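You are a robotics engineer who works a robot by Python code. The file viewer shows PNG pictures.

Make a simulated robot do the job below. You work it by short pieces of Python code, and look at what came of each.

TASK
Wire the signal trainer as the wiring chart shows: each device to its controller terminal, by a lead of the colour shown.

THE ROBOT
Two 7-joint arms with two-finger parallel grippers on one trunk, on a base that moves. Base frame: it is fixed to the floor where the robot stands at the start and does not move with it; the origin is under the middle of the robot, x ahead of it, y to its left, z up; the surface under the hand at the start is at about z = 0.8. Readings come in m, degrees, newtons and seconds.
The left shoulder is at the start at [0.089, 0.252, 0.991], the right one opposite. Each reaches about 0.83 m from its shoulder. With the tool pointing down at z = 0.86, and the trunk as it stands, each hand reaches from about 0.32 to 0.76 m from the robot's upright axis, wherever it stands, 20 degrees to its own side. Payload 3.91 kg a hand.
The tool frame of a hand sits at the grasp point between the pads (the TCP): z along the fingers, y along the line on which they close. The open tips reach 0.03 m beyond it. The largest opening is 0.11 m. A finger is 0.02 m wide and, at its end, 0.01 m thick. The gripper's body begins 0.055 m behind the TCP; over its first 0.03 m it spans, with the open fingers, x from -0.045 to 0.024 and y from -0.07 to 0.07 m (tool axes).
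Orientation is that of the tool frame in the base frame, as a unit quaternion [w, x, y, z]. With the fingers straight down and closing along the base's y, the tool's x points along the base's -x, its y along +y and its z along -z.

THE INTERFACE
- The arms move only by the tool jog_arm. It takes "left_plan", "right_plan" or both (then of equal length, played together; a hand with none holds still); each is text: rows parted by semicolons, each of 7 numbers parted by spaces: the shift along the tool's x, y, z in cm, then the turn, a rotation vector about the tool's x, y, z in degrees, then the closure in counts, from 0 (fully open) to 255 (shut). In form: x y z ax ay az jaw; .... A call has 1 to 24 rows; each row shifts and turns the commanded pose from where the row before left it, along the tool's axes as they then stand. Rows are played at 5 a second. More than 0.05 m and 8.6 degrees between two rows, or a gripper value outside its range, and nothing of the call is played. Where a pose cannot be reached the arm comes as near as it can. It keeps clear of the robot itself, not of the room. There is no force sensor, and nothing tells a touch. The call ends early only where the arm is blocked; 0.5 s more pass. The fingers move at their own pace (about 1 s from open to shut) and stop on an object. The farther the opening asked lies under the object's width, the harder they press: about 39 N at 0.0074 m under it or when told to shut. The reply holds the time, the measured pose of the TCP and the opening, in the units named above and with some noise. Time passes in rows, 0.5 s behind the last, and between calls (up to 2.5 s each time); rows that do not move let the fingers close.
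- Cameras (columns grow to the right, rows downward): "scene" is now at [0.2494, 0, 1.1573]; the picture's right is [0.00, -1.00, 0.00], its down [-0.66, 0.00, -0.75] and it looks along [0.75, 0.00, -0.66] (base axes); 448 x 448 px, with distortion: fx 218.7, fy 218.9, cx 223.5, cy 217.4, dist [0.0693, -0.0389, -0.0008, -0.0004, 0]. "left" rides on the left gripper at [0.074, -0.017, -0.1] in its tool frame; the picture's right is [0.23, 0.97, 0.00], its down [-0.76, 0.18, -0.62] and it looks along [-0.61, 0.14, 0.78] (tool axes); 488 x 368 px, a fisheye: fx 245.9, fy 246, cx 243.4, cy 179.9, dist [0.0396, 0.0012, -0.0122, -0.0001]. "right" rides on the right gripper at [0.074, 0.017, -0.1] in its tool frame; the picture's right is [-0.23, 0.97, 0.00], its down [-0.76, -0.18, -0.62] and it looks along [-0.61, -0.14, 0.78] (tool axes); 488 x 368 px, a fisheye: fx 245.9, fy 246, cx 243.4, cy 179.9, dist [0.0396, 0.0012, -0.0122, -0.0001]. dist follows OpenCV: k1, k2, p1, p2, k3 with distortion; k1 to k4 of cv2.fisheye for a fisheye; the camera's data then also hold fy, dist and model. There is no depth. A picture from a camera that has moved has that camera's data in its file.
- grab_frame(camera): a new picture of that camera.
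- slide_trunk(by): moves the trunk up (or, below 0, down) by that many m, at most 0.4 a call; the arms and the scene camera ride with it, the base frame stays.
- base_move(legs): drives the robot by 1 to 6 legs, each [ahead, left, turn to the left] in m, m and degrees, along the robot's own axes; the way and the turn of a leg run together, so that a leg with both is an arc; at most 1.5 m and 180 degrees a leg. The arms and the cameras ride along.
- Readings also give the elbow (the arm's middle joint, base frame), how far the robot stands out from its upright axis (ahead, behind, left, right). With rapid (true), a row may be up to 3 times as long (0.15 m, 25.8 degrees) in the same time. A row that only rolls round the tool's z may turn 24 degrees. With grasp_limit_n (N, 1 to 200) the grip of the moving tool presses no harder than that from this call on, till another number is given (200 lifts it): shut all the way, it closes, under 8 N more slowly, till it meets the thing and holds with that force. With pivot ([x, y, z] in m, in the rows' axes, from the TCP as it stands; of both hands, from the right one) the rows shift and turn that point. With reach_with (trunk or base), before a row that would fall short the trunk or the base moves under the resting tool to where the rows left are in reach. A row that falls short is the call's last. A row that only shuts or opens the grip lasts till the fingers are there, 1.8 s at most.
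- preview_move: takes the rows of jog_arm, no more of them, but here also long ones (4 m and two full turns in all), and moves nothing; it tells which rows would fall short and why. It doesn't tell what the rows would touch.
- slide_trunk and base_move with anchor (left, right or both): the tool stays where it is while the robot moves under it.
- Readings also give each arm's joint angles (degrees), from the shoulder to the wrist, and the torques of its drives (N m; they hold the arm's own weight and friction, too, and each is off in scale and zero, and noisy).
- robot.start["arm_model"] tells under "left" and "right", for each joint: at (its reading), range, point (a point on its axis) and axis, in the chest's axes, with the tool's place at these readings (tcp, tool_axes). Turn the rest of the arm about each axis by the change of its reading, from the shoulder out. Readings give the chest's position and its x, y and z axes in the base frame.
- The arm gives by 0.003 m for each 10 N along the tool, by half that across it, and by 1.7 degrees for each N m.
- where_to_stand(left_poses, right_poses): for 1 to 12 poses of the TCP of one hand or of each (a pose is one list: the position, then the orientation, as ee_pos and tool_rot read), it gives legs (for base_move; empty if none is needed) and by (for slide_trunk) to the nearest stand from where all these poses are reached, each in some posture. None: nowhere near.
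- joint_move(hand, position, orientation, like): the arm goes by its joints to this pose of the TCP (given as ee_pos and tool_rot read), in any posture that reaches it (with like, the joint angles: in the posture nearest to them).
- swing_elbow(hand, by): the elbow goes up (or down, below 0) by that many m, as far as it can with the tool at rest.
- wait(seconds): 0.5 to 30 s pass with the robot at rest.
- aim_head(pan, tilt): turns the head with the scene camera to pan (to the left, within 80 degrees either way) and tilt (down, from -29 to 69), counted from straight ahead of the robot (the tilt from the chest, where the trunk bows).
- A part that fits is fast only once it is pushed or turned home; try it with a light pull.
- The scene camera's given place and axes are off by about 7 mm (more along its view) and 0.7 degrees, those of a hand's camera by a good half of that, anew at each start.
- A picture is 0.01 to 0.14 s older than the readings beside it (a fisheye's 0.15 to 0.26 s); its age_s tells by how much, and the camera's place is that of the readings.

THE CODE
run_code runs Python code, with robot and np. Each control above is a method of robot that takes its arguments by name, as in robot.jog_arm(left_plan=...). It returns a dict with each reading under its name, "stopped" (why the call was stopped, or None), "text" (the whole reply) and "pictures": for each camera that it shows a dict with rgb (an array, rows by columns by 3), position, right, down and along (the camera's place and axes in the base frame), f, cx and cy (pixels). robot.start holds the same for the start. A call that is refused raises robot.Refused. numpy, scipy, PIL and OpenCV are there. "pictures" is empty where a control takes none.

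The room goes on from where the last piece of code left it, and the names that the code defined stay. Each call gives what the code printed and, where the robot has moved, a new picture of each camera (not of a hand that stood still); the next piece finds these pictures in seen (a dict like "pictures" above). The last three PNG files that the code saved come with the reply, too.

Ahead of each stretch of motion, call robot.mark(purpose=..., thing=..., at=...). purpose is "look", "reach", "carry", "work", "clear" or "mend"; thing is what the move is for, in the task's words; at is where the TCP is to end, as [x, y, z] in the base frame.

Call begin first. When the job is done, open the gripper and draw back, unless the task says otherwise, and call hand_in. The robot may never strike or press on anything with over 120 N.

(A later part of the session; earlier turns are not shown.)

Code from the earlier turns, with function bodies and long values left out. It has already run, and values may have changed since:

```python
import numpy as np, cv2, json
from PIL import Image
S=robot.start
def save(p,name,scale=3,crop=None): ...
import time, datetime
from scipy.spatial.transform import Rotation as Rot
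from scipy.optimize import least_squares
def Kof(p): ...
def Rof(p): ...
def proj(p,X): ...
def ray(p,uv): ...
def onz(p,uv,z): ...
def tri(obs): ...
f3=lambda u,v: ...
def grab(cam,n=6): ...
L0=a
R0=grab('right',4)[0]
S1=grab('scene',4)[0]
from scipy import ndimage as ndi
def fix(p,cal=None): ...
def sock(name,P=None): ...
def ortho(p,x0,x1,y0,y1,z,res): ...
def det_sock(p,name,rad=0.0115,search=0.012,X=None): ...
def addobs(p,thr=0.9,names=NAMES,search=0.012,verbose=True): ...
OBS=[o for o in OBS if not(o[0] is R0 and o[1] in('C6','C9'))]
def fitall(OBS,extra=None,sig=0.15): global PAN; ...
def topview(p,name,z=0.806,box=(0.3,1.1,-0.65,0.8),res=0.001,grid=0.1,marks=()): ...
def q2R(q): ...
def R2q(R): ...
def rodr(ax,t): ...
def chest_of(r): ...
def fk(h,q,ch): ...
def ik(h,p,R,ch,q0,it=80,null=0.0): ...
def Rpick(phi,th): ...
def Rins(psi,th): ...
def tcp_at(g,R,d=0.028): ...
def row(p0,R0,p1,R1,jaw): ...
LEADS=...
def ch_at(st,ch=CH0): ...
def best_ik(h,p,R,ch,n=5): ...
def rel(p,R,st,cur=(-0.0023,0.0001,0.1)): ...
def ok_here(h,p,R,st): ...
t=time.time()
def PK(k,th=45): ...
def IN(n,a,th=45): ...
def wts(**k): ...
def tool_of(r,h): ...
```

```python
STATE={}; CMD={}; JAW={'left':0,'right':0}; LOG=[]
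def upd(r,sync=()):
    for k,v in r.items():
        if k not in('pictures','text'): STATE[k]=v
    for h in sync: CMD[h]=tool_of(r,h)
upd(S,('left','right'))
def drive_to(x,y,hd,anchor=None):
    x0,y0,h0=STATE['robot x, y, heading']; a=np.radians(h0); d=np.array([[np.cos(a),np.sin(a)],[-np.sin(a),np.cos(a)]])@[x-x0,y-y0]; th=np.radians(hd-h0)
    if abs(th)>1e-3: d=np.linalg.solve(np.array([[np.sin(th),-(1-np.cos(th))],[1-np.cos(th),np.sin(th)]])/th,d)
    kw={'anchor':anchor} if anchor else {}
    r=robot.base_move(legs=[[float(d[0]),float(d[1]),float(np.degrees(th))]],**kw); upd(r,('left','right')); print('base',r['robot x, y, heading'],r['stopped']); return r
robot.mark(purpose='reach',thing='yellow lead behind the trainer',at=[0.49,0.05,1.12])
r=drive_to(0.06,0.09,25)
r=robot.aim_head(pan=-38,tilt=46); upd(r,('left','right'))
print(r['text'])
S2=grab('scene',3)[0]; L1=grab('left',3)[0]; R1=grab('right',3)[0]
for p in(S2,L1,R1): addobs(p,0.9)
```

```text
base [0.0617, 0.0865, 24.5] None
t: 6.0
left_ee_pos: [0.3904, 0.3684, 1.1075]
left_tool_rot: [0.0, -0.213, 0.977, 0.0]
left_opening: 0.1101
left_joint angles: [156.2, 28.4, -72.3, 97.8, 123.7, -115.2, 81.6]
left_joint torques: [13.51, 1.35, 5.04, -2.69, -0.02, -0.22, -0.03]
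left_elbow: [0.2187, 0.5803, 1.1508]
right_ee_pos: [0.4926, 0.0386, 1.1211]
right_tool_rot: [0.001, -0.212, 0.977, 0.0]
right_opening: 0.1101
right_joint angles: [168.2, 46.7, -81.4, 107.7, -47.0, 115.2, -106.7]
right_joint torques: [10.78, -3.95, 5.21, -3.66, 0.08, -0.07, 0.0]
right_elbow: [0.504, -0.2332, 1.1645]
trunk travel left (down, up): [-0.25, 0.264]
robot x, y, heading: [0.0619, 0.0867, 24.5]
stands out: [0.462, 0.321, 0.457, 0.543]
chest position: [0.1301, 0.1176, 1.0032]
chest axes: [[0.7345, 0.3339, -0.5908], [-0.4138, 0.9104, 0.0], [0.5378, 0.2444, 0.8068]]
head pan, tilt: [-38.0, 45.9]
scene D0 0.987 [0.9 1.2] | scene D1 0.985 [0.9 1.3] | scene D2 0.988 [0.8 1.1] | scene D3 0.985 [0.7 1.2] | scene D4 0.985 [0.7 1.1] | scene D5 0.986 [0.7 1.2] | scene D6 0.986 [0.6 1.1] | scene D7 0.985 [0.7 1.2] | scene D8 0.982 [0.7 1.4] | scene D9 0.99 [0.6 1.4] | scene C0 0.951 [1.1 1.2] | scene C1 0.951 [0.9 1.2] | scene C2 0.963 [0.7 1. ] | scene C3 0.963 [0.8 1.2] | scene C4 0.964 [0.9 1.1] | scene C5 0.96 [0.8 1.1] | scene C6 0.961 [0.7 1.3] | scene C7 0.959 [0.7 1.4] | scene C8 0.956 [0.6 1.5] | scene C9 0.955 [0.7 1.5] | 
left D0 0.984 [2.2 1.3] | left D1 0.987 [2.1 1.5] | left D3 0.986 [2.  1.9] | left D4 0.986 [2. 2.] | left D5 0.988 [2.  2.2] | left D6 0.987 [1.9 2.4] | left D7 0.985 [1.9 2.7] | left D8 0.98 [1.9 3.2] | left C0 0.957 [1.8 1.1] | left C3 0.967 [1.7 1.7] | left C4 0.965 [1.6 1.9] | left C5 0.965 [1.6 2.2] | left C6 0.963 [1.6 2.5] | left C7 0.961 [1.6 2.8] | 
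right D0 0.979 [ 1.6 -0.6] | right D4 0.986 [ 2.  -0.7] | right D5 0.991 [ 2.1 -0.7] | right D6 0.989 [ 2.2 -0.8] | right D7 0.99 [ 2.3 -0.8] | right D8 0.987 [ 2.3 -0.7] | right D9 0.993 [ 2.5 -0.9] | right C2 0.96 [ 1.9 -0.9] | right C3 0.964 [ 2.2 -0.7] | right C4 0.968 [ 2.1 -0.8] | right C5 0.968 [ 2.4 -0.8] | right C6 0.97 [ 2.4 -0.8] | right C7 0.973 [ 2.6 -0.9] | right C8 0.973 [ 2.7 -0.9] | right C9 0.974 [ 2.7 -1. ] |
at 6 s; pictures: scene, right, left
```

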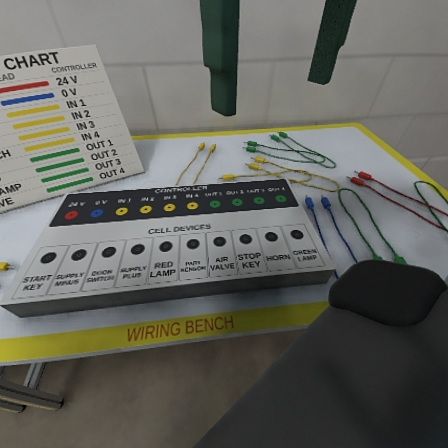

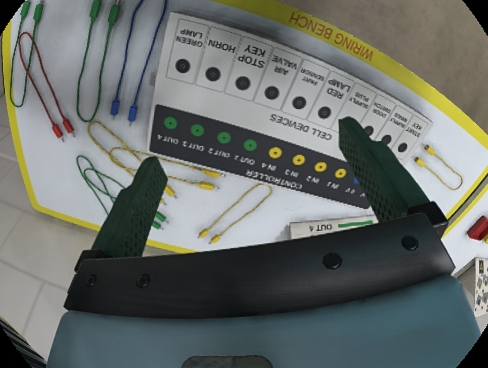

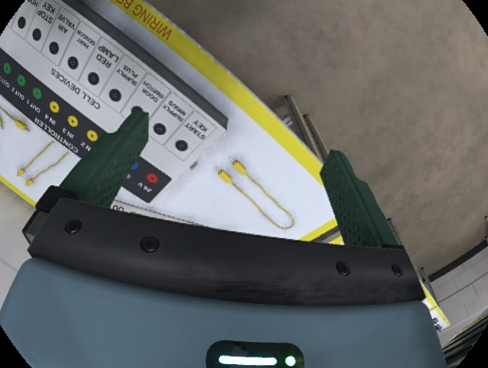

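```python
for p in(S2,L1,R1): OBS+=addobs(p,0.945,verbose=False)
fitall(OBS,sig=0.08)
topview(R1,'a.png',z=0.808,box=(0.62,1.05,-0.4,0.3),res=0.0005,grid=0.05)
topview(S2,'b.png',z=0.808,box=(0.62,1.05,-0.4,0.3),res=0.0005,grid=0.05)
for h,p in(('left',L0),('right',R0)):
    pt,Rt=tool_of(S,h); q=fix(p); print(h,Rt.T@(q['position']-pt))
    o=np.array([80,80]) if h=='left' else np.array([70,100])
    uv=np.array([(410,205),(410,365),(1508,422),(1442,560)] if h=='left' else [(520,343),(588,472),(1612,120),(1615,285)]); uv=(uv+.5)/6-.5+o
    rr=ray(q,uv)@Rt; c=Rt.T@(q['position']-pt); ys=np.array([-1,-1,1,1])*0.055
    print(c+rr*((ys-c[1])/rr[:,1])[:,None])
```

```text
PAN [ 0.5647  0.3652  0.8599 -0.1309  0.047   0.0999 -0.    ] -7.499038660530925 sd [0.2401 0.3887 1.8677 0.6435 0.0158 0.0604 0.0447]
scene [ -0.8015 -12.1045 -13.502 ] [ 0.079  -0.117   0.5006] sd [0.301  1.3697 1.2596] [0.0318 0.0351 0.0285]
left [ 1.3992  7.958  -2.6807] [ 0.0019 -0.7947  0.4032] sd [0.377  1.205  1.5042] [0.0484 0.0383 0.0316]
right [-0.586  -1.2914 -4.6694] [-0.4718 -0.3262  0.0016] sd [0.3663 1.1981 1.5219] [0.0745 0.0306 0.0277]
rms px [0.06, 0.07, 0.09, 0.14, 0.04, 0.07, 0.1]
left [ 0.0715 -0.0138 -0.1105]
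[[ 0.0113 -0.055   0.01  ]
 [-0.0061 -0.055   0.0104]
 [ 0.0079  0.055   0.0164]
 [-0.0104  0.055   0.0163]]
right [ 0.0773  0.0187 -0.1037]
[[ 0.0093 -0.055   0.0215]
 [-0.0088 -0.055   0.0217]
 [ 0.0147  0.055   0.0119]
 [-0.0031  0.055   0.0121]]
at 6 s; pictures: a.png, b.png
```

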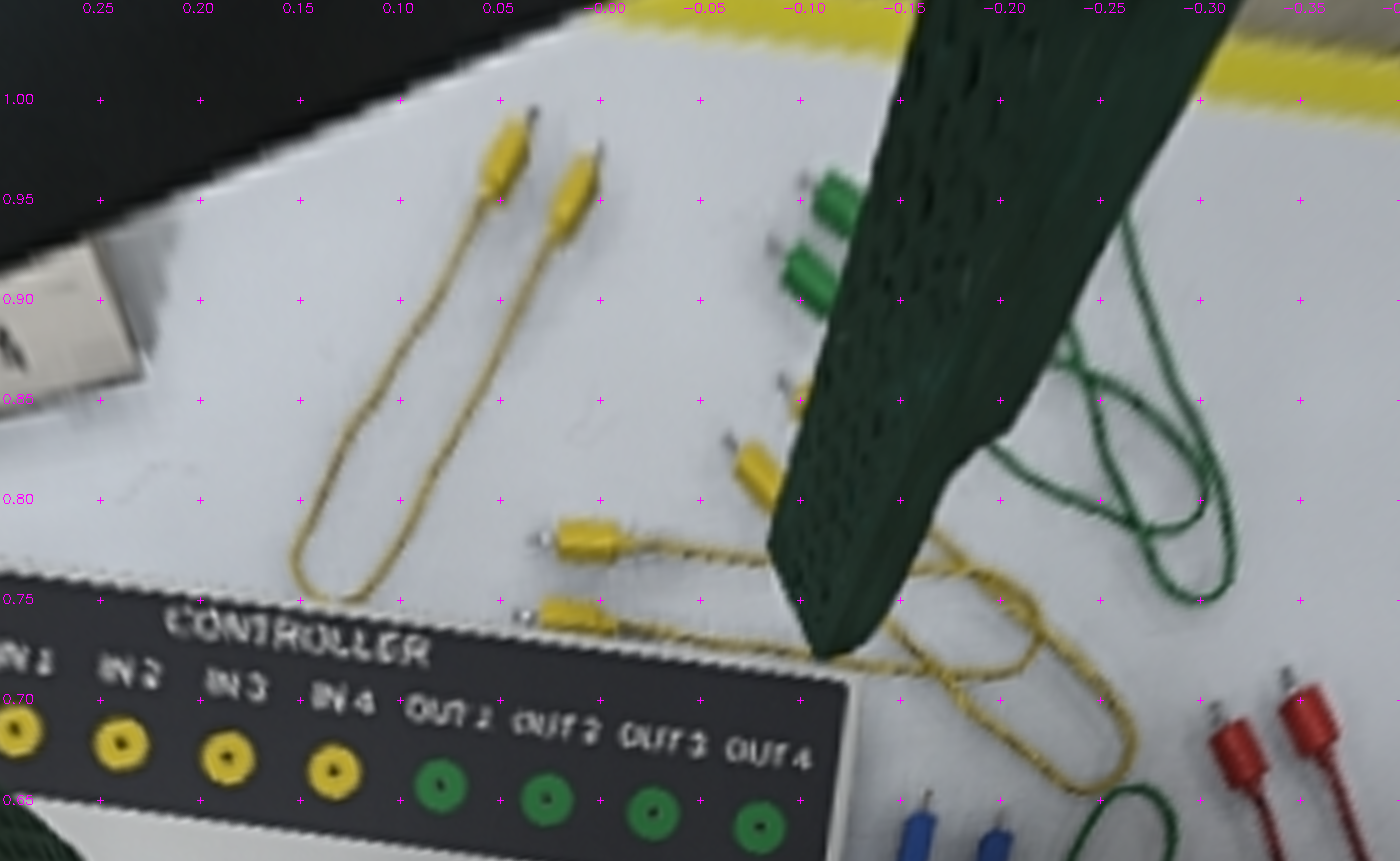

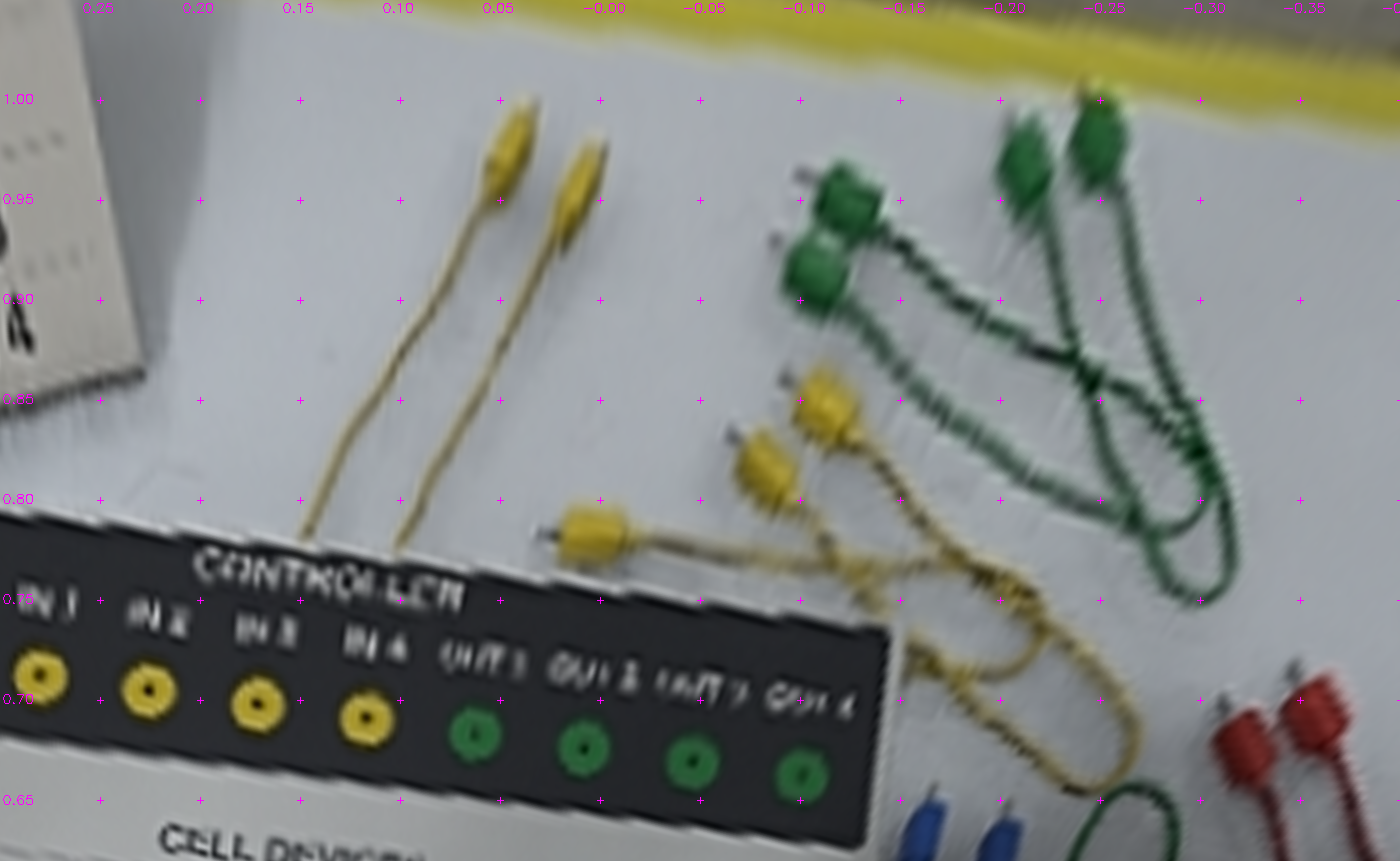

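```python
from scipy.interpolate import PchipInterpolator, CubicSpline
DG=0.028
def cnt(op): return float(np.clip(255*(1-op/0.11),0,255))
def rot_interp(R0,R1,rollsign=0):
    z0,z1=R0[:,2],R1[:,2]; ax=np.cross(z0,z1); n=np.linalg.norm(ax); sw=ax/n*np.arctan2(n,z0@z1) if n>1e-9 else np.zeros(3)
    M=(Rot.from_rotvec(sw).as_matrix()@R0).T@R1; roll=np.arctan2(M[1,0],M[0,0])
    if rollsign>0 and roll<0: roll+=2*np.pi
    if rollsign<0 and roll>0: roll-=2*np.pi
    return (lambda t:Rot.from_rotvec(sw*t).as_matrix()@R0@Rot.from_rotvec([0,0,roll*t]).as_matrix()),np.degrees(roll)
def grip_of(pR): return pR[0]+pR[1][:,2]*DG
def plan(h,pts,R1,rollsign=0,rot=(0,1),jaw=None,jawat=(0,0.5),vmax=0.04,wmax=8.2,start=None,ease=True,ss=None,Rf=None):
    """pts: way points of the grip point (last = goal)"""
    p0,R0=CMD[h] if start is None else start; G=np.array([p0+R0[:,2]*DG]+[np.array(p,float) for p in pts])
    f,roll=rot_interp(R0,R0 if R1 is None else R1,rollsign)
    if Rf is not None: f=Rf
    d=np.r_[0,np.cumsum(np.linalg.norm(np.diff(G,axis=0),axis=1)+1e-6)]; d/=d[-1]
    if ss is not None: d=np.r_[0,ss]
    sp=PchipInterpolator(d,G) if len(G)>2 else (lambda s:G[0]+np.multiply.outer(s,G[1]-G[0]))
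    s=np.linspace(0,1,401); g=sp(s); tt=np.clip((s-rot[0])/(rot[1]-rot[0]),0,1)
    Rs=[f(t) for t in tt]; P=g-np.array([R[:,2] for R in Rs])*DG
    dr=np.array([np.degrees(np.arccos(np.clip((np.trace(Rs[i].T@Rs[i+1])-1)/2,-1,1))) for i in range(400)])
    c=np.r_[0,np.cumsum(np.maximum(np.linalg.norm(np.diff(P,axis=0),axis=1)/vmax,dr/wmax)+1e-9)]
    n=int(np.ceil(c[-1]+(1.0 if ease and c[-1]>1.5 else 0))); w=np.ones(n)
    if ease and n>2: w[0]=w[-1]=0.5
    u=np.cumsum(w)/w.sum()*c[-1]; si=np.interp(u,c,s); out=[]; j0=JAW[h]
    for x in si:
        R=f(float(np.clip((x-rot[0])/(rot[1]-rot[0]),0,1)))
        j=j0 if jaw is None else j0+(jaw-j0)*float(np.clip((x-jawat[0])/(jawat[1]-jawat[0]+1e-9),0,1))
        out.append((sp(np.array([x]))[0]-R[:,2]*DG,R,j))
    return out
def rows_of(h,path,start=None):
    p,R=CMD[h] if start is None else start; o=[]
    for p1,R1,j in path: o.append(row(p,R,p1,R1,j)); p,R=p1,R1
    return '; '.join(o)
def prev(h,path):
    k=int(np.ceil(len(path)/24)); sub=path[::-1][::k][::-1]
    t=robot.preview_move(**{h+'_plan':rows_of(h,sub)})['text']; print('preview',len(path),'rows:',t); return t
def simq(h,path,q=None,show=True):
    ch=chest_of(STATE); q=np.array(STATE[h+'_joint angles']) if q is None else q; worst=0; zmin=9
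    for i,(p,R,j) in enumerate(path):
        q,e,P=ik(h,p,R,ch,q,10,0.1); worst=max(worst,e); zmin=min(zmin,P[3][2])
        if show and (i%6==5 or i==len(path)-1): print('  ',i,np.round(q),round(e,4),'elbow',np.round(P[3],2))
    return q,worst
def go(h,path,**kw):
    for i in range(0,len(path),24):
        part=path[i:i+24]
        r=robot.jog_arm(**{h+'_plan':rows_of(h,part)},**kw); upd(r); CMD[h]=(part[-1][0],part[-1][1]); JAW[h]=part[-1][2]
        p,R=tool_of(r,h); e=p-CMD[h][0]; ea=np.degrees(Rot.from_matrix(R@CMD[h][1].T).as_rotvec())
        print('t',r['t'],'tcp',p,'err mm',np.round(e*1000,1),'deg',np.round(ea,1),'open',r[h+'_opening'],'q',r[h+'_joint angles'],'stop',r['stopped'])
        if r['stopped'] or np.linalg.norm(e)>0.012: print(r['text']); CMD[h]=(p,R); raise RuntimeError('stopped')
    return r
ZT=0.801
g=np.array([0.968,0.047,ZT+0.007]); Rg=Rpick(-25,45)
pre=g+[-0.02,0.01,0.075]
pa=plan('right',[[0.75,0.04,1.04],pre],Rg,rollsign=+1,jaw=cnt(0.03),jawat=(0.1,0.6),rot=(0,0.92))
print(rot_interp(CMD['right'][1],Rg,1)[1]); prev('right',pa); simq('right',pa)
prev('right',pa+plan('right',[g],None,start=pa[-1][:2]))
```

```text
229.45699524841544
preview 31 rows: every row is in reach
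   5 [168.  45. -90.  98. -63. 115. -79.] 0.0059 elbow [ 0.51 -0.22  1.16]
   11 [162.  42. -92.  90. -82. 114. -44.] 0.0 elbow [ 0.53 -0.2   1.14]
   17 [155.  39. -94.  81. -98. 107.  -6.] 0.0 elbow [ 0.55 -0.18  1.12]
   23 [ 146.   36.  -95.   72. -113.   97.   38.] 0.0 elbow [ 0.57 -0.15  1.09]
   29 [ 136.   28.  -98.   55. -125.   82.   79.] 0.0 elbow [ 0.58 -0.1   1.04]
   30 [ 134.   26.  -99.   50. -125.   78.   77.] 0.0 elbow [ 0.58 -0.09  1.03]
preview 34 rows: every row is in reach
at 6 s; pictures: scene
```

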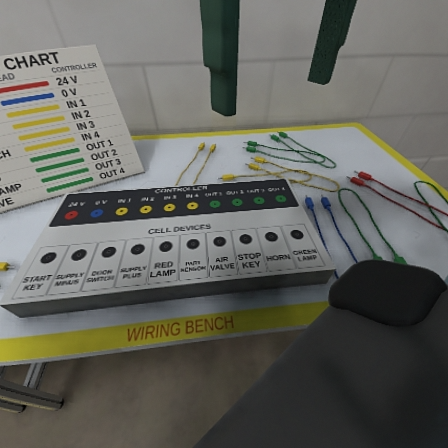

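```python
def snap(cam,n=3):
    p=grab(cam,n)[0]; p['r']=dict(STATE); return p
robot.mark(purpose='reach',thing='plug of the back yellow lead',at=[float(v) for v in pa[-1][0]])
go('right',pa[:10]); R2=snap('right'); S3=snap('scene')
go('right',pa[10:]); R3=snap('right'); S4=snap('scene')
print(STATE['stands out'],STATE['chest position'],STATE['right_elbow'])
save(R2,'a.png',2); save(R3,'b.png',3); save(S3,'c.png',2)
```

```text
t 8.5 tcp [0.6436 0.0397 1.0956] err mm [-2.2 -2.4 -2.1] deg [-0.1  0.2 -0.3] open 0.0774 q [168.6, 43.4, -98.3, 93.3, -72.9, 111.5, -56.4] stop None
t 13.1 tcp [0.9286 0.0623 0.9021] err mm [-1.5 -3.1 -0.7] deg [ 0.1 -0.1  0. ] open 0.0304 q [139.7, 25.1, -112.5, 50.6, -114.4, 73.7, 80.4] stop None
[0.816, 0.321, 0.457, 0.443] [0.1305, 0.1178, 1.0024] [0.5757, -0.0858, 1.0522]
at 13 s; pictures: scene, right, a.png, b.png, c.png
```

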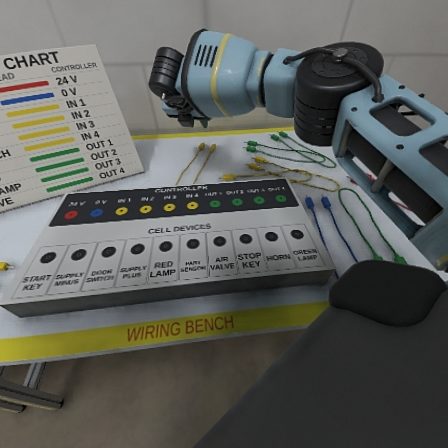

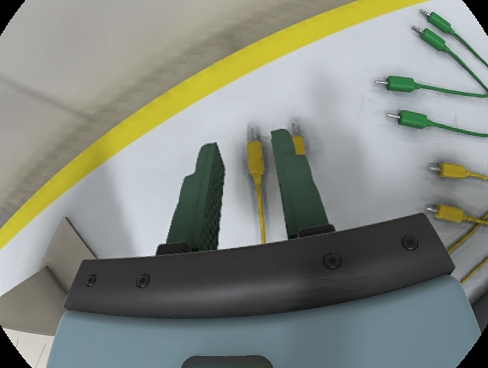

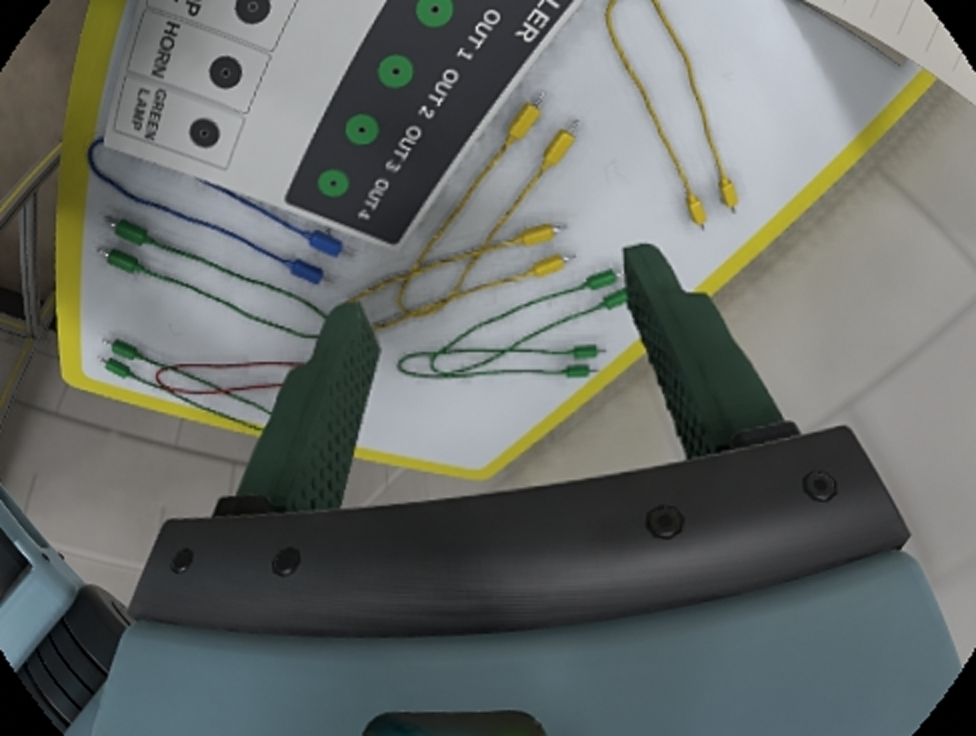

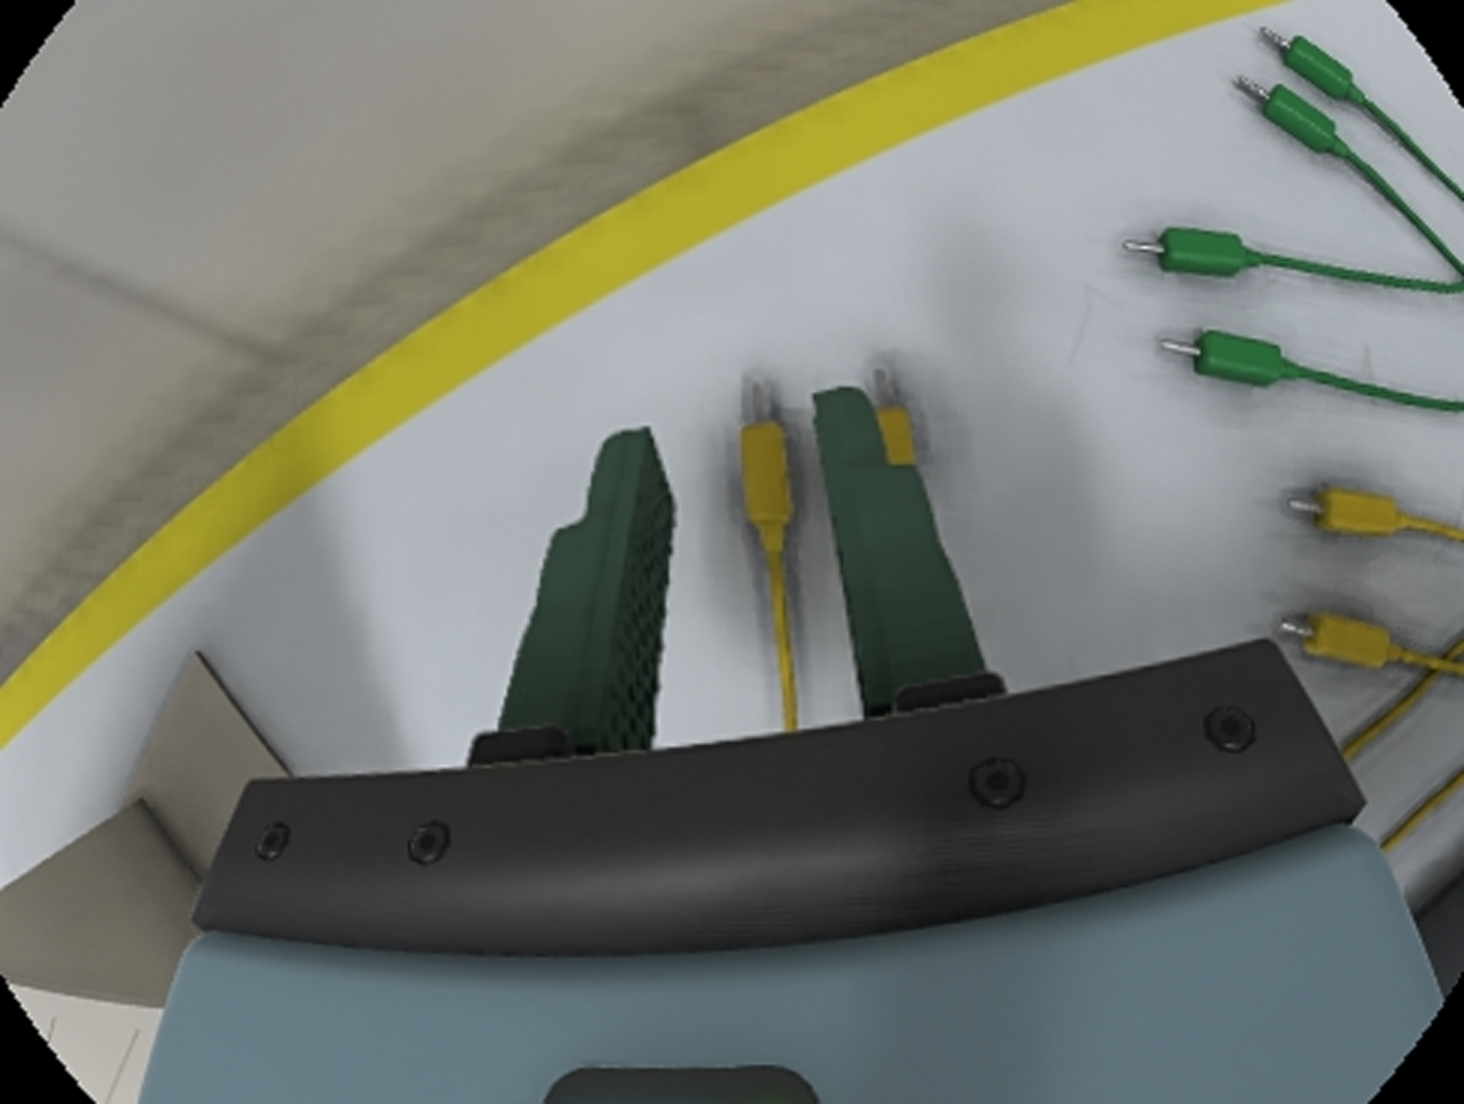

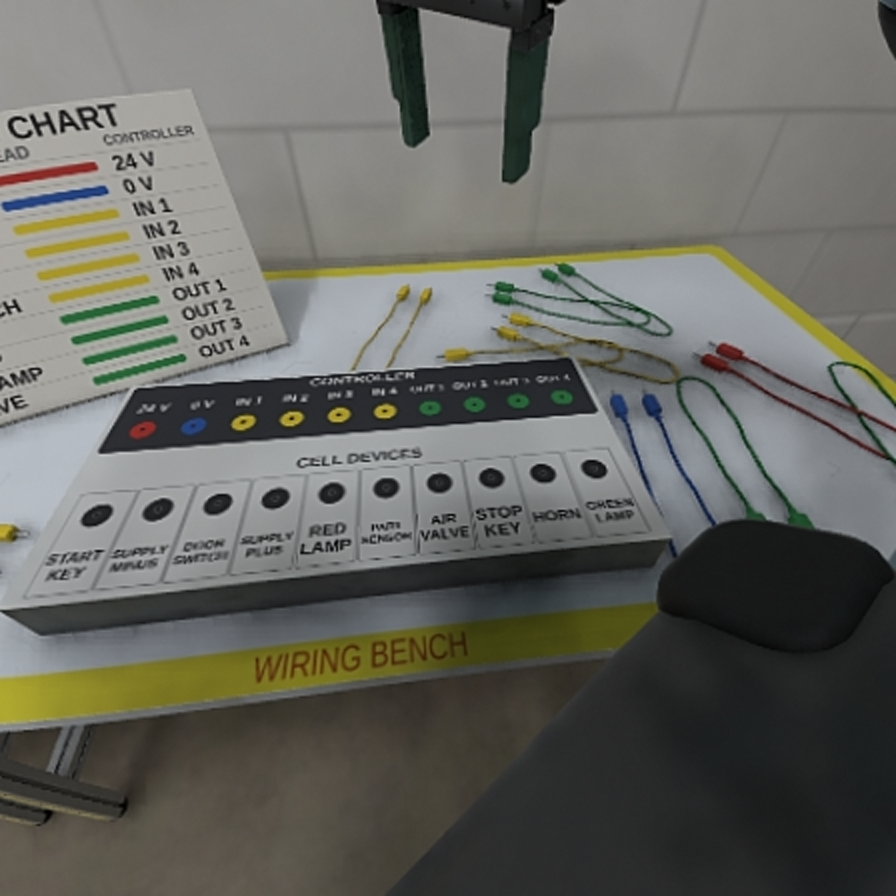

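```python
for p in(R2,S3): OBS+=addobs(p,0.945,verbose=True)
fitall(OBS,sig=0.08)
for p in(R0,R1,R2,R3):
    r=p['r'] if 'right_ee_pos' in p['r'] else None
    if r: pt,Rt=tool_of(r,'right'); print(Rt.T@(p['position']-pt),Rt.T@p['along'])
save(R3,'a.png',10,(365,0,488,140)); save(R3,'b.png',10,(190,110,320,230))
```

```text
right D8 0.993 [1.4 7.7] | right D9 0.994 [0.6 8.2] | right C7 0.987 [1.  5.1] | right C8 0.985 [0.1 5.7] | right C9 0.98 [-0.7  6.2] | 
scene D0 0.986 [-0.  -0.1] | scene D1 0.981 [0.1 0. ] | scene D2 0.988 [-0.1 -0.1] | scene D3 0.984 [-0.1  0. ] | scene D4 0.983 [-0.1 -0.1] | scene D5 0.984 [-0.1 -0.1] | scene D6 0.985 [-0.1 -0.1] | scene D7 0.982 [ 0.  -0.2] | scene D8 0.982 [ 0.1 -0. ] | scene D9 0.987 [-0.1 -0.2] | scene C0 0.952 [ 0.1 -0.1] | scene C1 0.949 [-0.1 -0.1] | scene C2 0.962 [-0.2 -0.1] | scene C3 0.963 [-0.1  0. ] | scene C4 0.964 [ 0.1 -0. ] | scene C5 0.961 [ 0.1 -0. ] | scene C6 0.96 [-0.   0.1] | scene C7 0.955 [-0.1  0.1] | scene C8 0.955 [-0.2  0.1] | scene C9 0.953 [0.1 0. ] | 
PAN [ 0.5658  0.3677  0.8527 -0.1274  0.0471  0.1001 -0.0003] -7.300600158366187 sd [0.1626 0.1497 0.5462 0.3171 0.0159 0.0587 0.0452]
scene [-3.6148 -9.2627 -9.4137] [-0.0371  0.0094  0.3492] sd [0.2423 0.3745 0.3539] [0.0335 0.0283 0.0144]
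left [2.3748 5.5002 3.4203] [ 0.0293 -0.7206  0.2834] sd [0.2875 0.4981 0.4389] [0.0486 0.0333 0.0224]
right [0.3453 1.6877 1.7327] [ 0.2314 -0.2686 -0.17  ] sd [0.2605 0.6123 0.4025] [0.0794 0.0269 0.0173]
rms px [0.14, 0.19, 0.07, 0.23, 0.13, 0.08, 0.16, 0.71, 0.14]
[ 0.0737  0.0157 -0.1002] [-0.608  -0.1401  0.7815]
[ 0.0748  0.0159 -0.1002] [-0.6064 -0.1405  0.7826]
at 13 s; pictures: a.png, b.png
```

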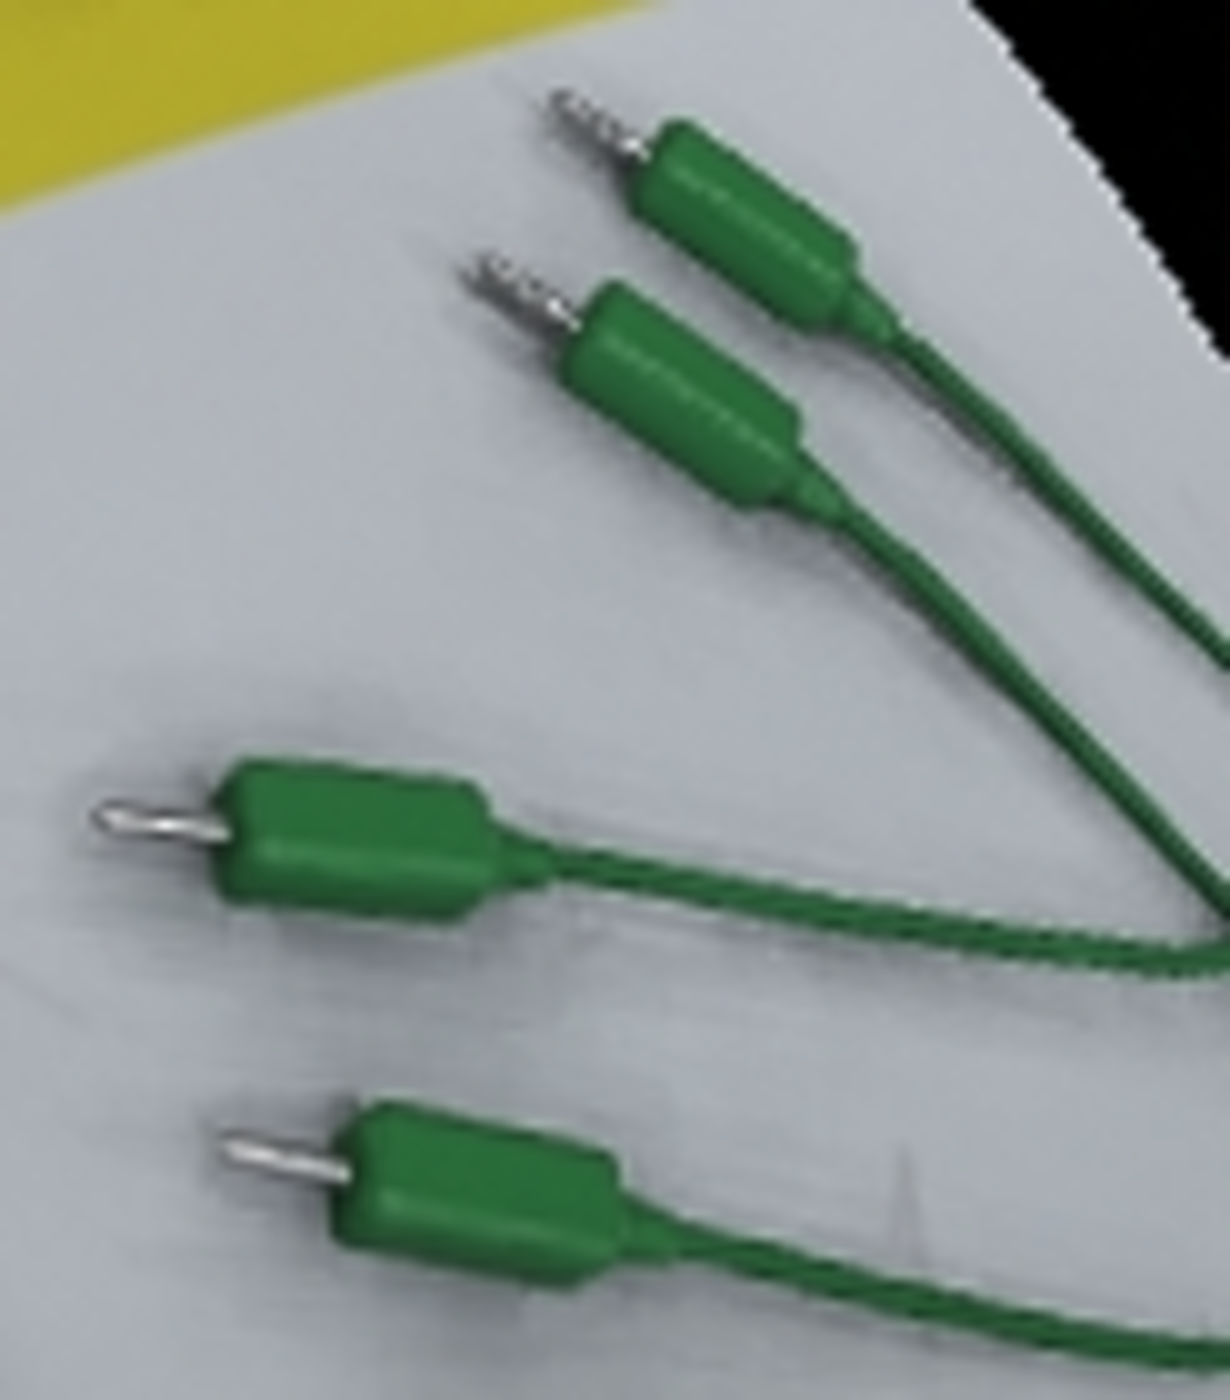

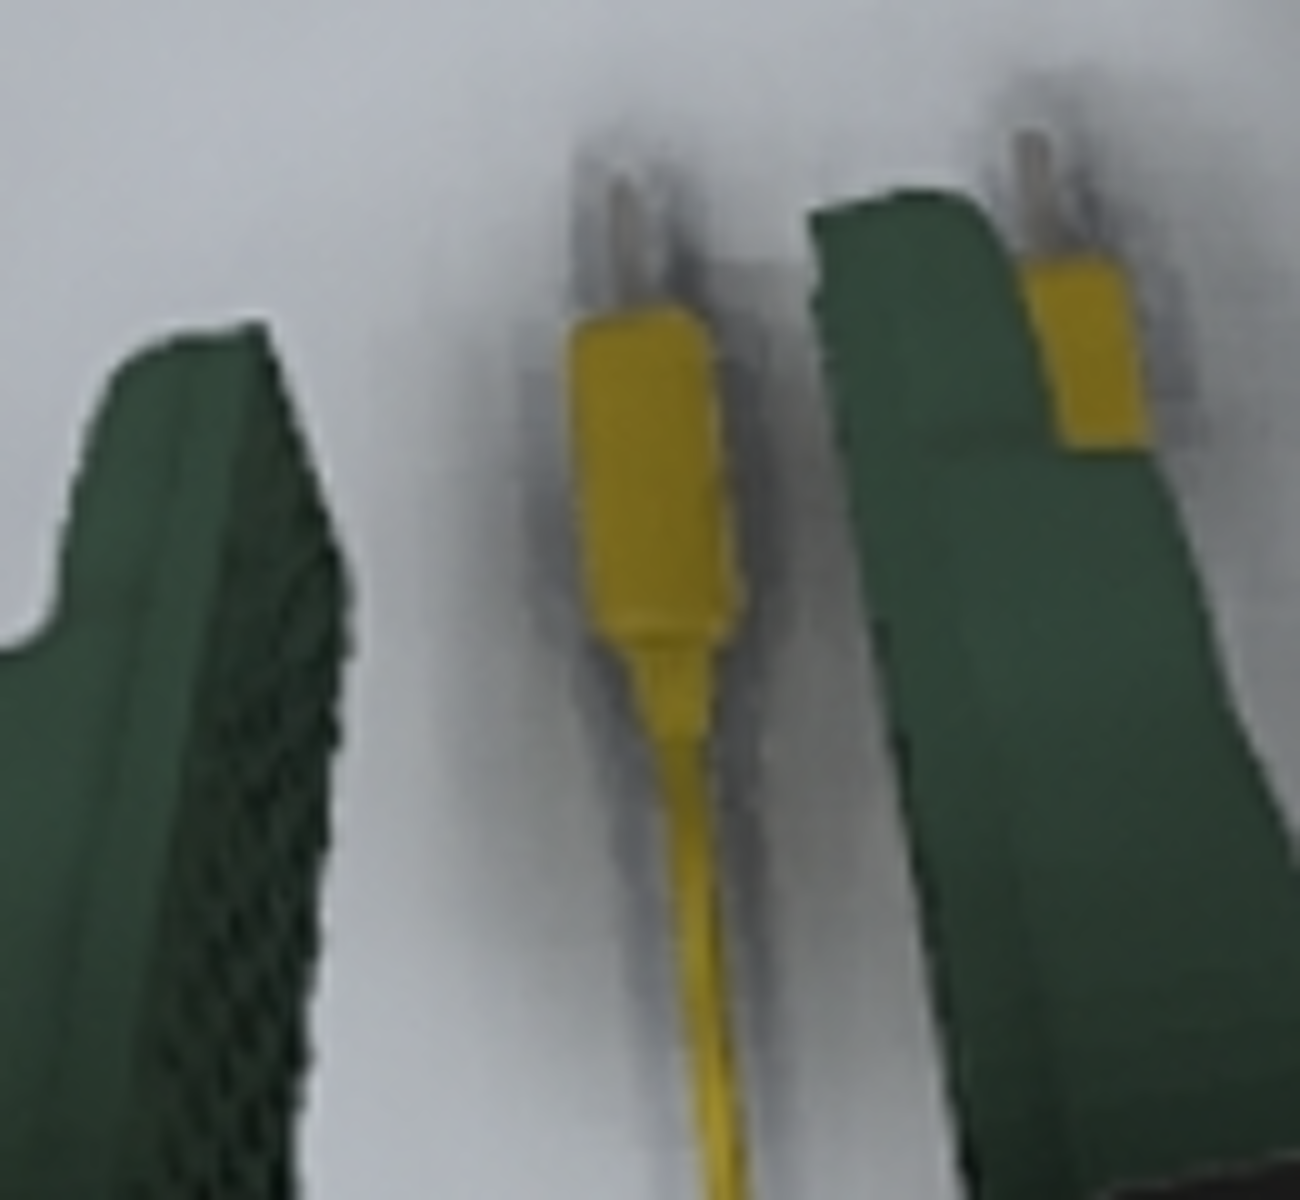

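```python
R3b,ps,r=grab('right',3); R3b['r']=dict(STATE)
print(r.keys(),[q['age_s'] for q in ps]); print(R3b['position'],R3['position'],R3b['along'],R3['along'])
a=R3['rgbf'][0:140,365:480].mean(2); b=R3b['rgbf'][0:140,365:480].mean(2)
print(cv2.phaseCorrelate(a,b), np.abs(a-b).mean())
from scipy.spatial import ConvexHull
PL=dict(L=0.030,W=0.014,r=0.002,pin=0.016)
_d=np.array([[np.cos(a)*np.cos(b),np.sin(a)*np.cos(b),np.sin(b)] for a in np.radians([0,30,60,90]) for b in np.radians([0,30,60,90])])
_sg=np.array([[i,j,k] for i in(-1,1) for j in(-1,1) for k in(-1,1)])
def plug_pts(dim):
    hs=np.array([dim['L'],dim['W'],dim.get('H',dim['W'])])/2-dim['r']
    return ((hs+_d*dim['r'])[None]*_sg[:,None]).reshape(-1,3)
def chroma(p,col):
    im=p['rgbf']; R_,G_,B_=im[...,0],im[...,1],im[...,2]
    c={'Y':(R_+G_)/2-B_-np.maximum(G_-R_,0),'G':G_-(R_+B_)/2,'R':R_-(G_+B_)/2,'B':B_-(R_+G_)/2}[col]; return c
def samp(c,uv): return ndi.map_coordinates(c,[uv[...,1],uv[...,0]],order=1,mode='nearest')
def edges(q,c,X,Rp,dim,rng_=3.0,minc=15):
    """edge points of the plug body; returns point, outward normal"""
    uv=proj(q,plug_pts(dim)@Rp.T+X); H=uv[ConvexHull(uv).vertices]; H=np.vstack([H,H[:1]]); seg=np.linalg.norm(np.diff(H,axis=0),axis=1); s=np.r_[0,np.cumsum(seg)]
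    t=np.arange(0.3,s[-1],0.8); i=np.searchsorted(s,t)-1; T=(H[i+1]-H[i])/seg[i,None]; Pp=H[i]+T*(t-s[i])[:,None]; N=np.stack([T[:,1],-T[:,0]],1)
    if np.mean(np.sum((Pp-uv.mean(0))*N,1))<0: N=-N
    tail=proj(q,X-Rp[:,0]*np.linspace(dim['L']/2-0.001,dim['L']/2+0.012,8)[:,None]); px=q['f']/np.linalg.norm(X-q['position'])
    keep=np.min(np.linalg.norm(Pp[:,None]-tail[None],axis=2),1)>0.0042*px+0.7
    o=np.arange(-rng_-1.5,rng_+1.51,0.25); pr=samp(c,Pp[:,None]+N[:,None]*o[None,:,None]); E=[];NN=[]
    for k in np.where(keep)[0]:
        v=pr[k]; g=v[:-6]-v[6:]; g[:3]=g[-3:]=0; j=g.argmax()+3
        hi=v[max(j-6,0)]; lo=v[min(j+6,len(v)-1)]
        if hi-lo<minc or lo>0.5*hi: continue
        m=(hi+lo)/2; w=v[max(j-5,0):j+6]; z=np.where((w[:-1]>=m)&(w[1:]<m))[0]
        if len(z)==0: continue
        z=z[0]; off=o[max(j-5,0)+z]+0.25*(w[z]-m)/(w[z]-w[z+1]); E.append(Pp[k]+N[k]*off); NN.append(N[k])
    return np.array(E).reshape(-1,2),np.array(NN).reshape(-1,2)
def eres(q,E,N,X,Rp,dim):
    uv=proj(q,plug_pts(dim)@Rp.T+X); return (uv@N.T).max(0)-np.sum(E*N,1)
def Rz_(ph): return Rot.from_euler('z',ph,degrees=True).as_matrix()
def fit_plug(views,col,x,y,ph,z=None,freez=False,dim=None,mask=None):
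    dim=dim or PL; v=np.array([x,y,ph/1000,ZT+0.007 if z is None else z]); qs=[fix(p) for p in views]; cs=[chroma(p,col) for p in views]; z0=v[3]
    for rg in(6,4,2.5,1.5,1.5):
        ed=[edges(q,c,v[[0,1,3]],Rz_(v[2]*1000),dim,rg) for q,c in zip(qs,cs)]
        if mask is not None: ed=[(E[mask(E)],N[mask(E)]) for E,N in ed]
        f=lambda w:np.concatenate([eres(q,E,N,w[[0,1,3]],Rz_(w[2]*1000),dim) for q,(E,N) in zip(qs,ed)]+[[(w[3]-z0)*(1 if freez else 1e5)]])
        s=least_squares(f,v,x_scale=1e-3,loss='soft_l1',f_scale=0.3); v=s.x
    return np.array([v[0],v[1],v[3]]),v[2]*1000,float(np.sqrt(np.mean(s.fun**2))),ed
def show_plug(p,X,Rp,name,sc=8,half=45,extra=None,q=None):
    q=fix(p) if q is None else q; c=proj(q,X)[0]; x0,y0=int(max(c[0]-half,0)),int(max(c[1]-half,0))
    im=cv2.resize(p['rgb'][y0:y0+2*half,x0:x0+2*half],None,fx=sc,fy=sc,interpolation=cv2.INTER_CUBIC)
    T=lambda uv:np.round(((uv-[x0,y0]+.5)*sc-.5)).astype(np.int32)
    uv=proj(q,plug_pts(PL)@Rp.T+X); cv2.polylines(im,[T(uv[ConvexHull(uv).vertices])],True,(255,0,255),1)
    cv2.polylines(im,[T(proj(q,X+np.outer([PL['L']/2,PL['L']/2+PL['pin']],Rp[:,0])))],False,(0,255,255),1)
    if extra is not None:
        for e in T(proj(q,extra)): cv2.drawMarker(im,tuple(int(a) for a in e),(255,60,0),cv2.MARKER_CROSS,14,1)
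    if name: Image.fromarray(im).save(name)
    return im
PLG={'Y2a':('Y',0.968,0.047,-25),'G3a':('G',0.947,-0.118,52),'G3b':('G',0.912,-0.102,52),'G4a':('G',0.968,-0.21,10),'G4b':('G',0.98,-0.247,12),'Y4a':('Y',0.812,-0.081,35),'Y4b':('Y',0.843,-0.107,38),'Y3a':('Y',0.779,0.006,88),'Y3b':('Y',0.743,0.014,84)}
for k,(col,x,y,ph) in PLG.items():
    vs=[R2] if k[:2]=='Y3' else [R2,R3b]
    for v in vs:
        try: X,a,e,ed=fit_plug([v],col,x,y,ph); print(k,X,round(a,1),round(e,2),[len(E) for E,N in ed],end=' | ')
        except Exception as ex: print(k,ex,end=' | ')
    print()
```

```text
dict_keys(['stopped', 'text', 'taken', 'pictures']) [0.232, 0.232, 0.232]
[0.9055 0.0553 1.0258] [0.9055 0.0553 1.0258] [ 0.1733  0.0761 -0.9819] [ 0.1733  0.0761 -0.9819]
((0.0038157007929342512, 0.014908304344700696), 0.997788106387964) 6.7047825
Y2a [0.9616 0.0459 0.808 ] -25.4 0.89 [45] | Y2a [0.968 0.047 0.808] -25.0 1.21 [47] | 
G3a [ 0.9339 -0.1241  0.808 ] 51.9 1.1 [46] | G3a [ 0.947 -0.118  0.808] 52.0 0.0 [0] | 
G3b [ 0.9009 -0.1051  0.808 ] 51.9 0.95 [47] | G3b [ 0.912 -0.102  0.808] 52.0 0.0 [0] | 
G4a [ 0.9502 -0.2096  0.808 ] 10.1 1.04 [39] | G4a [ 0.9653 -0.1948  0.808 ] 10.2 1.22 [32] | 
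G4b [ 0.9639 -0.2463  0.808 ] 12.2 1.03 [38] | G4b [ 0.9784 -0.2314  0.808 ] 11.8 1.22 [32] | 
Y4a [ 0.8038 -0.0796  0.808 ] 34.9 0.91 [53] | Y4a [ 0.8021 -0.0727  0.808 ] 30.8 1.5 [67] | 
Y4b [ 0.834  -0.1088  0.808 ] 37.9 0.89 [51] | Y4b [ 0.8298 -0.1054  0.808 ] 50.1 0.78 [66] | 
Y3a [0.7767 0.0054 0.808 ] 87.9 1.07 [59] | 
Y3b [0.7369 0.0144 0.808 ] 83.7 1.08 [61] |
at 13 s; pictures: none, as the robot has not moved
```

```python
def fit_plug(views,col,x,y,ph,z=None,freez=False,dim=None,mask=None,rgs=(6,4,2.5,1.5,1.5),qs=None):
    dim=dim or PL; z0=ZT+PL['W']/2 if z is None else z; v=np.array([x*1e3,y*1e3,ph]+([z0*1e3] if freez else [])); qs=qs or [fix(p) for p in views]; cs=[chroma(p,col) for p in views]
    XX=lambda w:np.array([w[0]/1e3,w[1]/1e3,w[3]/1e3 if freez else z0])
    for rg in rgs:
        ed=[edges(q,c,XX(v),Rz_(v[2]),dim,rg) for q,c in zip(qs,cs)]
        if mask is not None: ed=[(E[mask(E)],N[mask(E)]) for E,N in ed]
        f=lambda w:np.concatenate([eres(q,E,N,XX(w),Rz_(w[2]),dim) for q,(E,N) in zip(qs,ed)]+[(w-v)*1e-3])
        s=least_squares(f,v,loss='soft_l1',f_scale=0.3,diff_step=None); v=s.x
    return XX(v),v[2],float(np.sqrt(np.mean(s.fun**2))),ed
def blob_near(p,col,uv,rad=14,thr=30):
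    c=chroma(p,col); q=fix(p); d=np.linalg.norm(onz(q,uv,ZT)[0]-q['position']); sg=0.005*q['f']/d
    b=cv2.GaussianBlur(np.clip(c,0,None).astype(np.float32),(0,0),sg); yy,xx=np.mgrid[:b.shape[0],:b.shape[1]]; b[np.hypot(xx-uv[0],yy-uv[1])>rad]=0
    i,j=np.unravel_index(b.argmax(),b.shape); return np.array([j,i],float)
man={'R3':(R3b,{'Y2a':(765/3,472/3),'G3a':(1200/3,252/3),'G3b':(1238/3,357/3),'G4a':(1300/3,118/3),'G4b':(1318/3,68/3),'Y4a':(1350/3,640/3),'Y4b':(1357/3,511/3)}),
'R2':(R2,{'Y2a':(728/2,193/2),'Y2b':(696/2,210/2),'G3b':(600/2,280/2),'G4a':(584/2,351/2),'G4b':(577/2,371/2),'Y4a':(538/2,234/2),'Y4b':(546/2,266/2),'Y3a':(559/2,146/2),'Y3b':(524/2,120/2),'Ba':(325/2,242/2),'Bb':(306/2,271/2),'G1a':(130/2,231/2),'G1b':(122/2,261/2),'G2a':(124/2,349/2),'G2b':(118/2,368/2)})}
PLG.update({'Y2b':('Y',0.95,0.013,-25),'Ba':('B',0.62,-0.15,-8),'Bb':('B',0.61,-0.185,-8),'G1a':('G',0.44,-0.187,170),'G1b':('G',0.43,-0.224,170),'G2a':('G',0.425,-0.36,160),'G2b':('G',0.41,-0.4,160),'Ra':('R',0.664,-0.306,20),'Rb':('R',0.685,-0.34,20)})
man['R0']=(R0,{'G1a':f3(819,280),'G1b':f3(751,278),'G2a':f3(529,323),'G2b':f3(467,322),'Ba':f3(913,515),'Bb':f3(861,517),'Ra':f3(709,600),'Rb':f3(673,621),'Y4a':f3(1010,660)})
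man['R1']=(R1,{'Ba':(133,110),'Bb':(115,108),'Ra':(68,126),'Rb':(57,133),'Y3b':(211,172),'Y3a':(206,187),'Y2a':(215,238),'Y2b':(203,232),'G1a':(112,15),'G1b':(94,11)})
man['L0']=(L0,{'G1a':f3(210,155),'G1b':f3(164,140),'Bb':f3(235,403),'Ra':f3(122,441),'Rb':f3(100,453),'Y3a':f3(492,614)})
POBS=[]
for nm,(p,d) in man.items():
    for k,uv in d.items():
        col,_,_,ph=PLG[k]; X=onz(fix(p),uv,0.8)[0]
        X,a,e,ed=fit_plug([p],col,X[0],X[1],ph,z=0.8,rgs=(3,2,1.5)); print(nm,k,X,round(a,1),round(e,2),len(ed[0][0]))
        POBS.append([p,k,proj(fix(p),X)[0],ed[0],a])
```

```text
R3 Y2a [0.9559 0.0534 0.8   ] -25.0 0.95 105
R3 G3a [ 0.9327 -0.1164  0.8   ] 52.0 1.27 93
R3 G3b [ 0.8966 -0.1008  0.8   ] 52.0 1.23 95
R3 G4a [ 0.952  -0.2079  0.8   ] 9.9 1.05 82
R3 G4b [ 0.9659 -0.2448  0.8   ] 11.9 0.96 78
R3 Y4a [ 0.7971 -0.0771  0.8   ] 35.0 1.32 91
R3 Y4b [ 0.8264 -0.1083  0.8   ] 38.1 1.31 76
R2 Y2a [0.9712 0.0439 0.8   ] -25.0 0.79 44
R2 Y2b [0.9524 0.0093 0.8   ] -25.0 0.77 44
R2 G3b [ 0.9081 -0.1094  0.8   ] 52.0 0.82 46
R2 G4a [ 0.9591 -0.2154  0.8   ] 10.0 0.93 38
R2 G4b [ 0.9726 -0.2527  0.8   ] 12.0 0.9 37
R2 Y4a [ 0.8095 -0.084   0.8   ] 35.0 0.76 53
R2 Y4b [ 0.84   -0.1138  0.8   ] 38.0 0.79 49
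R2 Y3a [0.7804 0.0036 0.8   ] 88.0 0.91 58
R2 Y3b [0.741  0.0125 0.8   ] 84.0 0.93 61
R2 Ba [ 0.6233 -0.1581  0.8   ] -8.1 0.93 54
R2 Bb [ 0.6137 -0.1956  0.8   ] -8.0 0.94 51
R2 G1a [ 0.4383 -0.1934  0.8   ] 170.0 0.88 50
R2 G1b [ 0.4278 -0.2315  0.8   ] 170.0 0.93 49
R2 G2a [ 0.4202 -0.3663  0.8   ] 160.0 0.88 41
R2 G2b [ 0.4068 -0.4056  0.8   ] 160.0 0.84 41
R0 G1a [ 0.4484 -0.1887  0.8   ] 170.0 0.76 54
R0 G1b [ 0.4384 -0.2266  0.8   ] 170.0 0.7 55
R0 G2a [ 0.4327 -0.3659  0.8   ] 159.9 0.82 52
R0 G2b [ 0.4204 -0.4049  0.8   ] 159.9 1.06 52
R0 Ba [ 0.6302 -0.1491  0.8   ] -8.0 0.95 43
R0 Bb [ 0.6236 -0.1867  0.8   ] -8.0 0.91 43
R0 Ra [ 0.6773 -0.3126  0.8   ] 20.0 0.9 40
R0 Rb [ 0.6924 -0.3476  0.8   ] 20.0 0.8 39
R0 Y4a [ 0.8115 -0.0745  0.8   ] 34.9 0.69 32
R1 Ba [ 0.6286 -0.1579  0.8   ] -8.3 0.95 49
R1 Bb [ 0.6202 -0.1957  0.8   ] -8.0 0.87 50
R1 Ra [ 0.6762 -0.3205  0.8   ] 20.0 0.72 45
R1 Rb [ 0.6926 -0.3564  0.8   ] 20.4 0.72 43
R1 Y3b [0.7421 0.0162 0.8   ] 84.0 1.22 47
R1 Y3a [0.7823 0.0079 0.8   ] 88.0 0.81 45
R1 Y2a [0.9663 0.0511 0.8   ] -24.9 0.83 31
R1 Y2b [0.9495 0.0172 0.8   ] -24.8 0.84 31
R1 G1a [ 0.4439 -0.198   0.8   ] 170.2 0.97 57
R1 G1b [ 0.4342 -0.2356  0.8   ] 170.2 0.97 54
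L0 G1a [ 0.446  -0.1982  0.8   ] 169.8 1.01 53
L0 G1b [ 0.436  -0.2359  0.8   ] 169.8 0.98 52
L0 Bb [ 0.6205 -0.1974  0.8   ] -8.0 0.97 42
L0 Ra [ 0.6766 -0.3223  0.8   ] 19.9 0.81 40
L0 Rb [ 0.6929 -0.3574  0.8   ] 19.9 0.75 38
L0 Y3a [0.7819 0.0059 0.8   ] 88.0 0.76 42
at 13 s; pictures: none, as the robot has not moved
```

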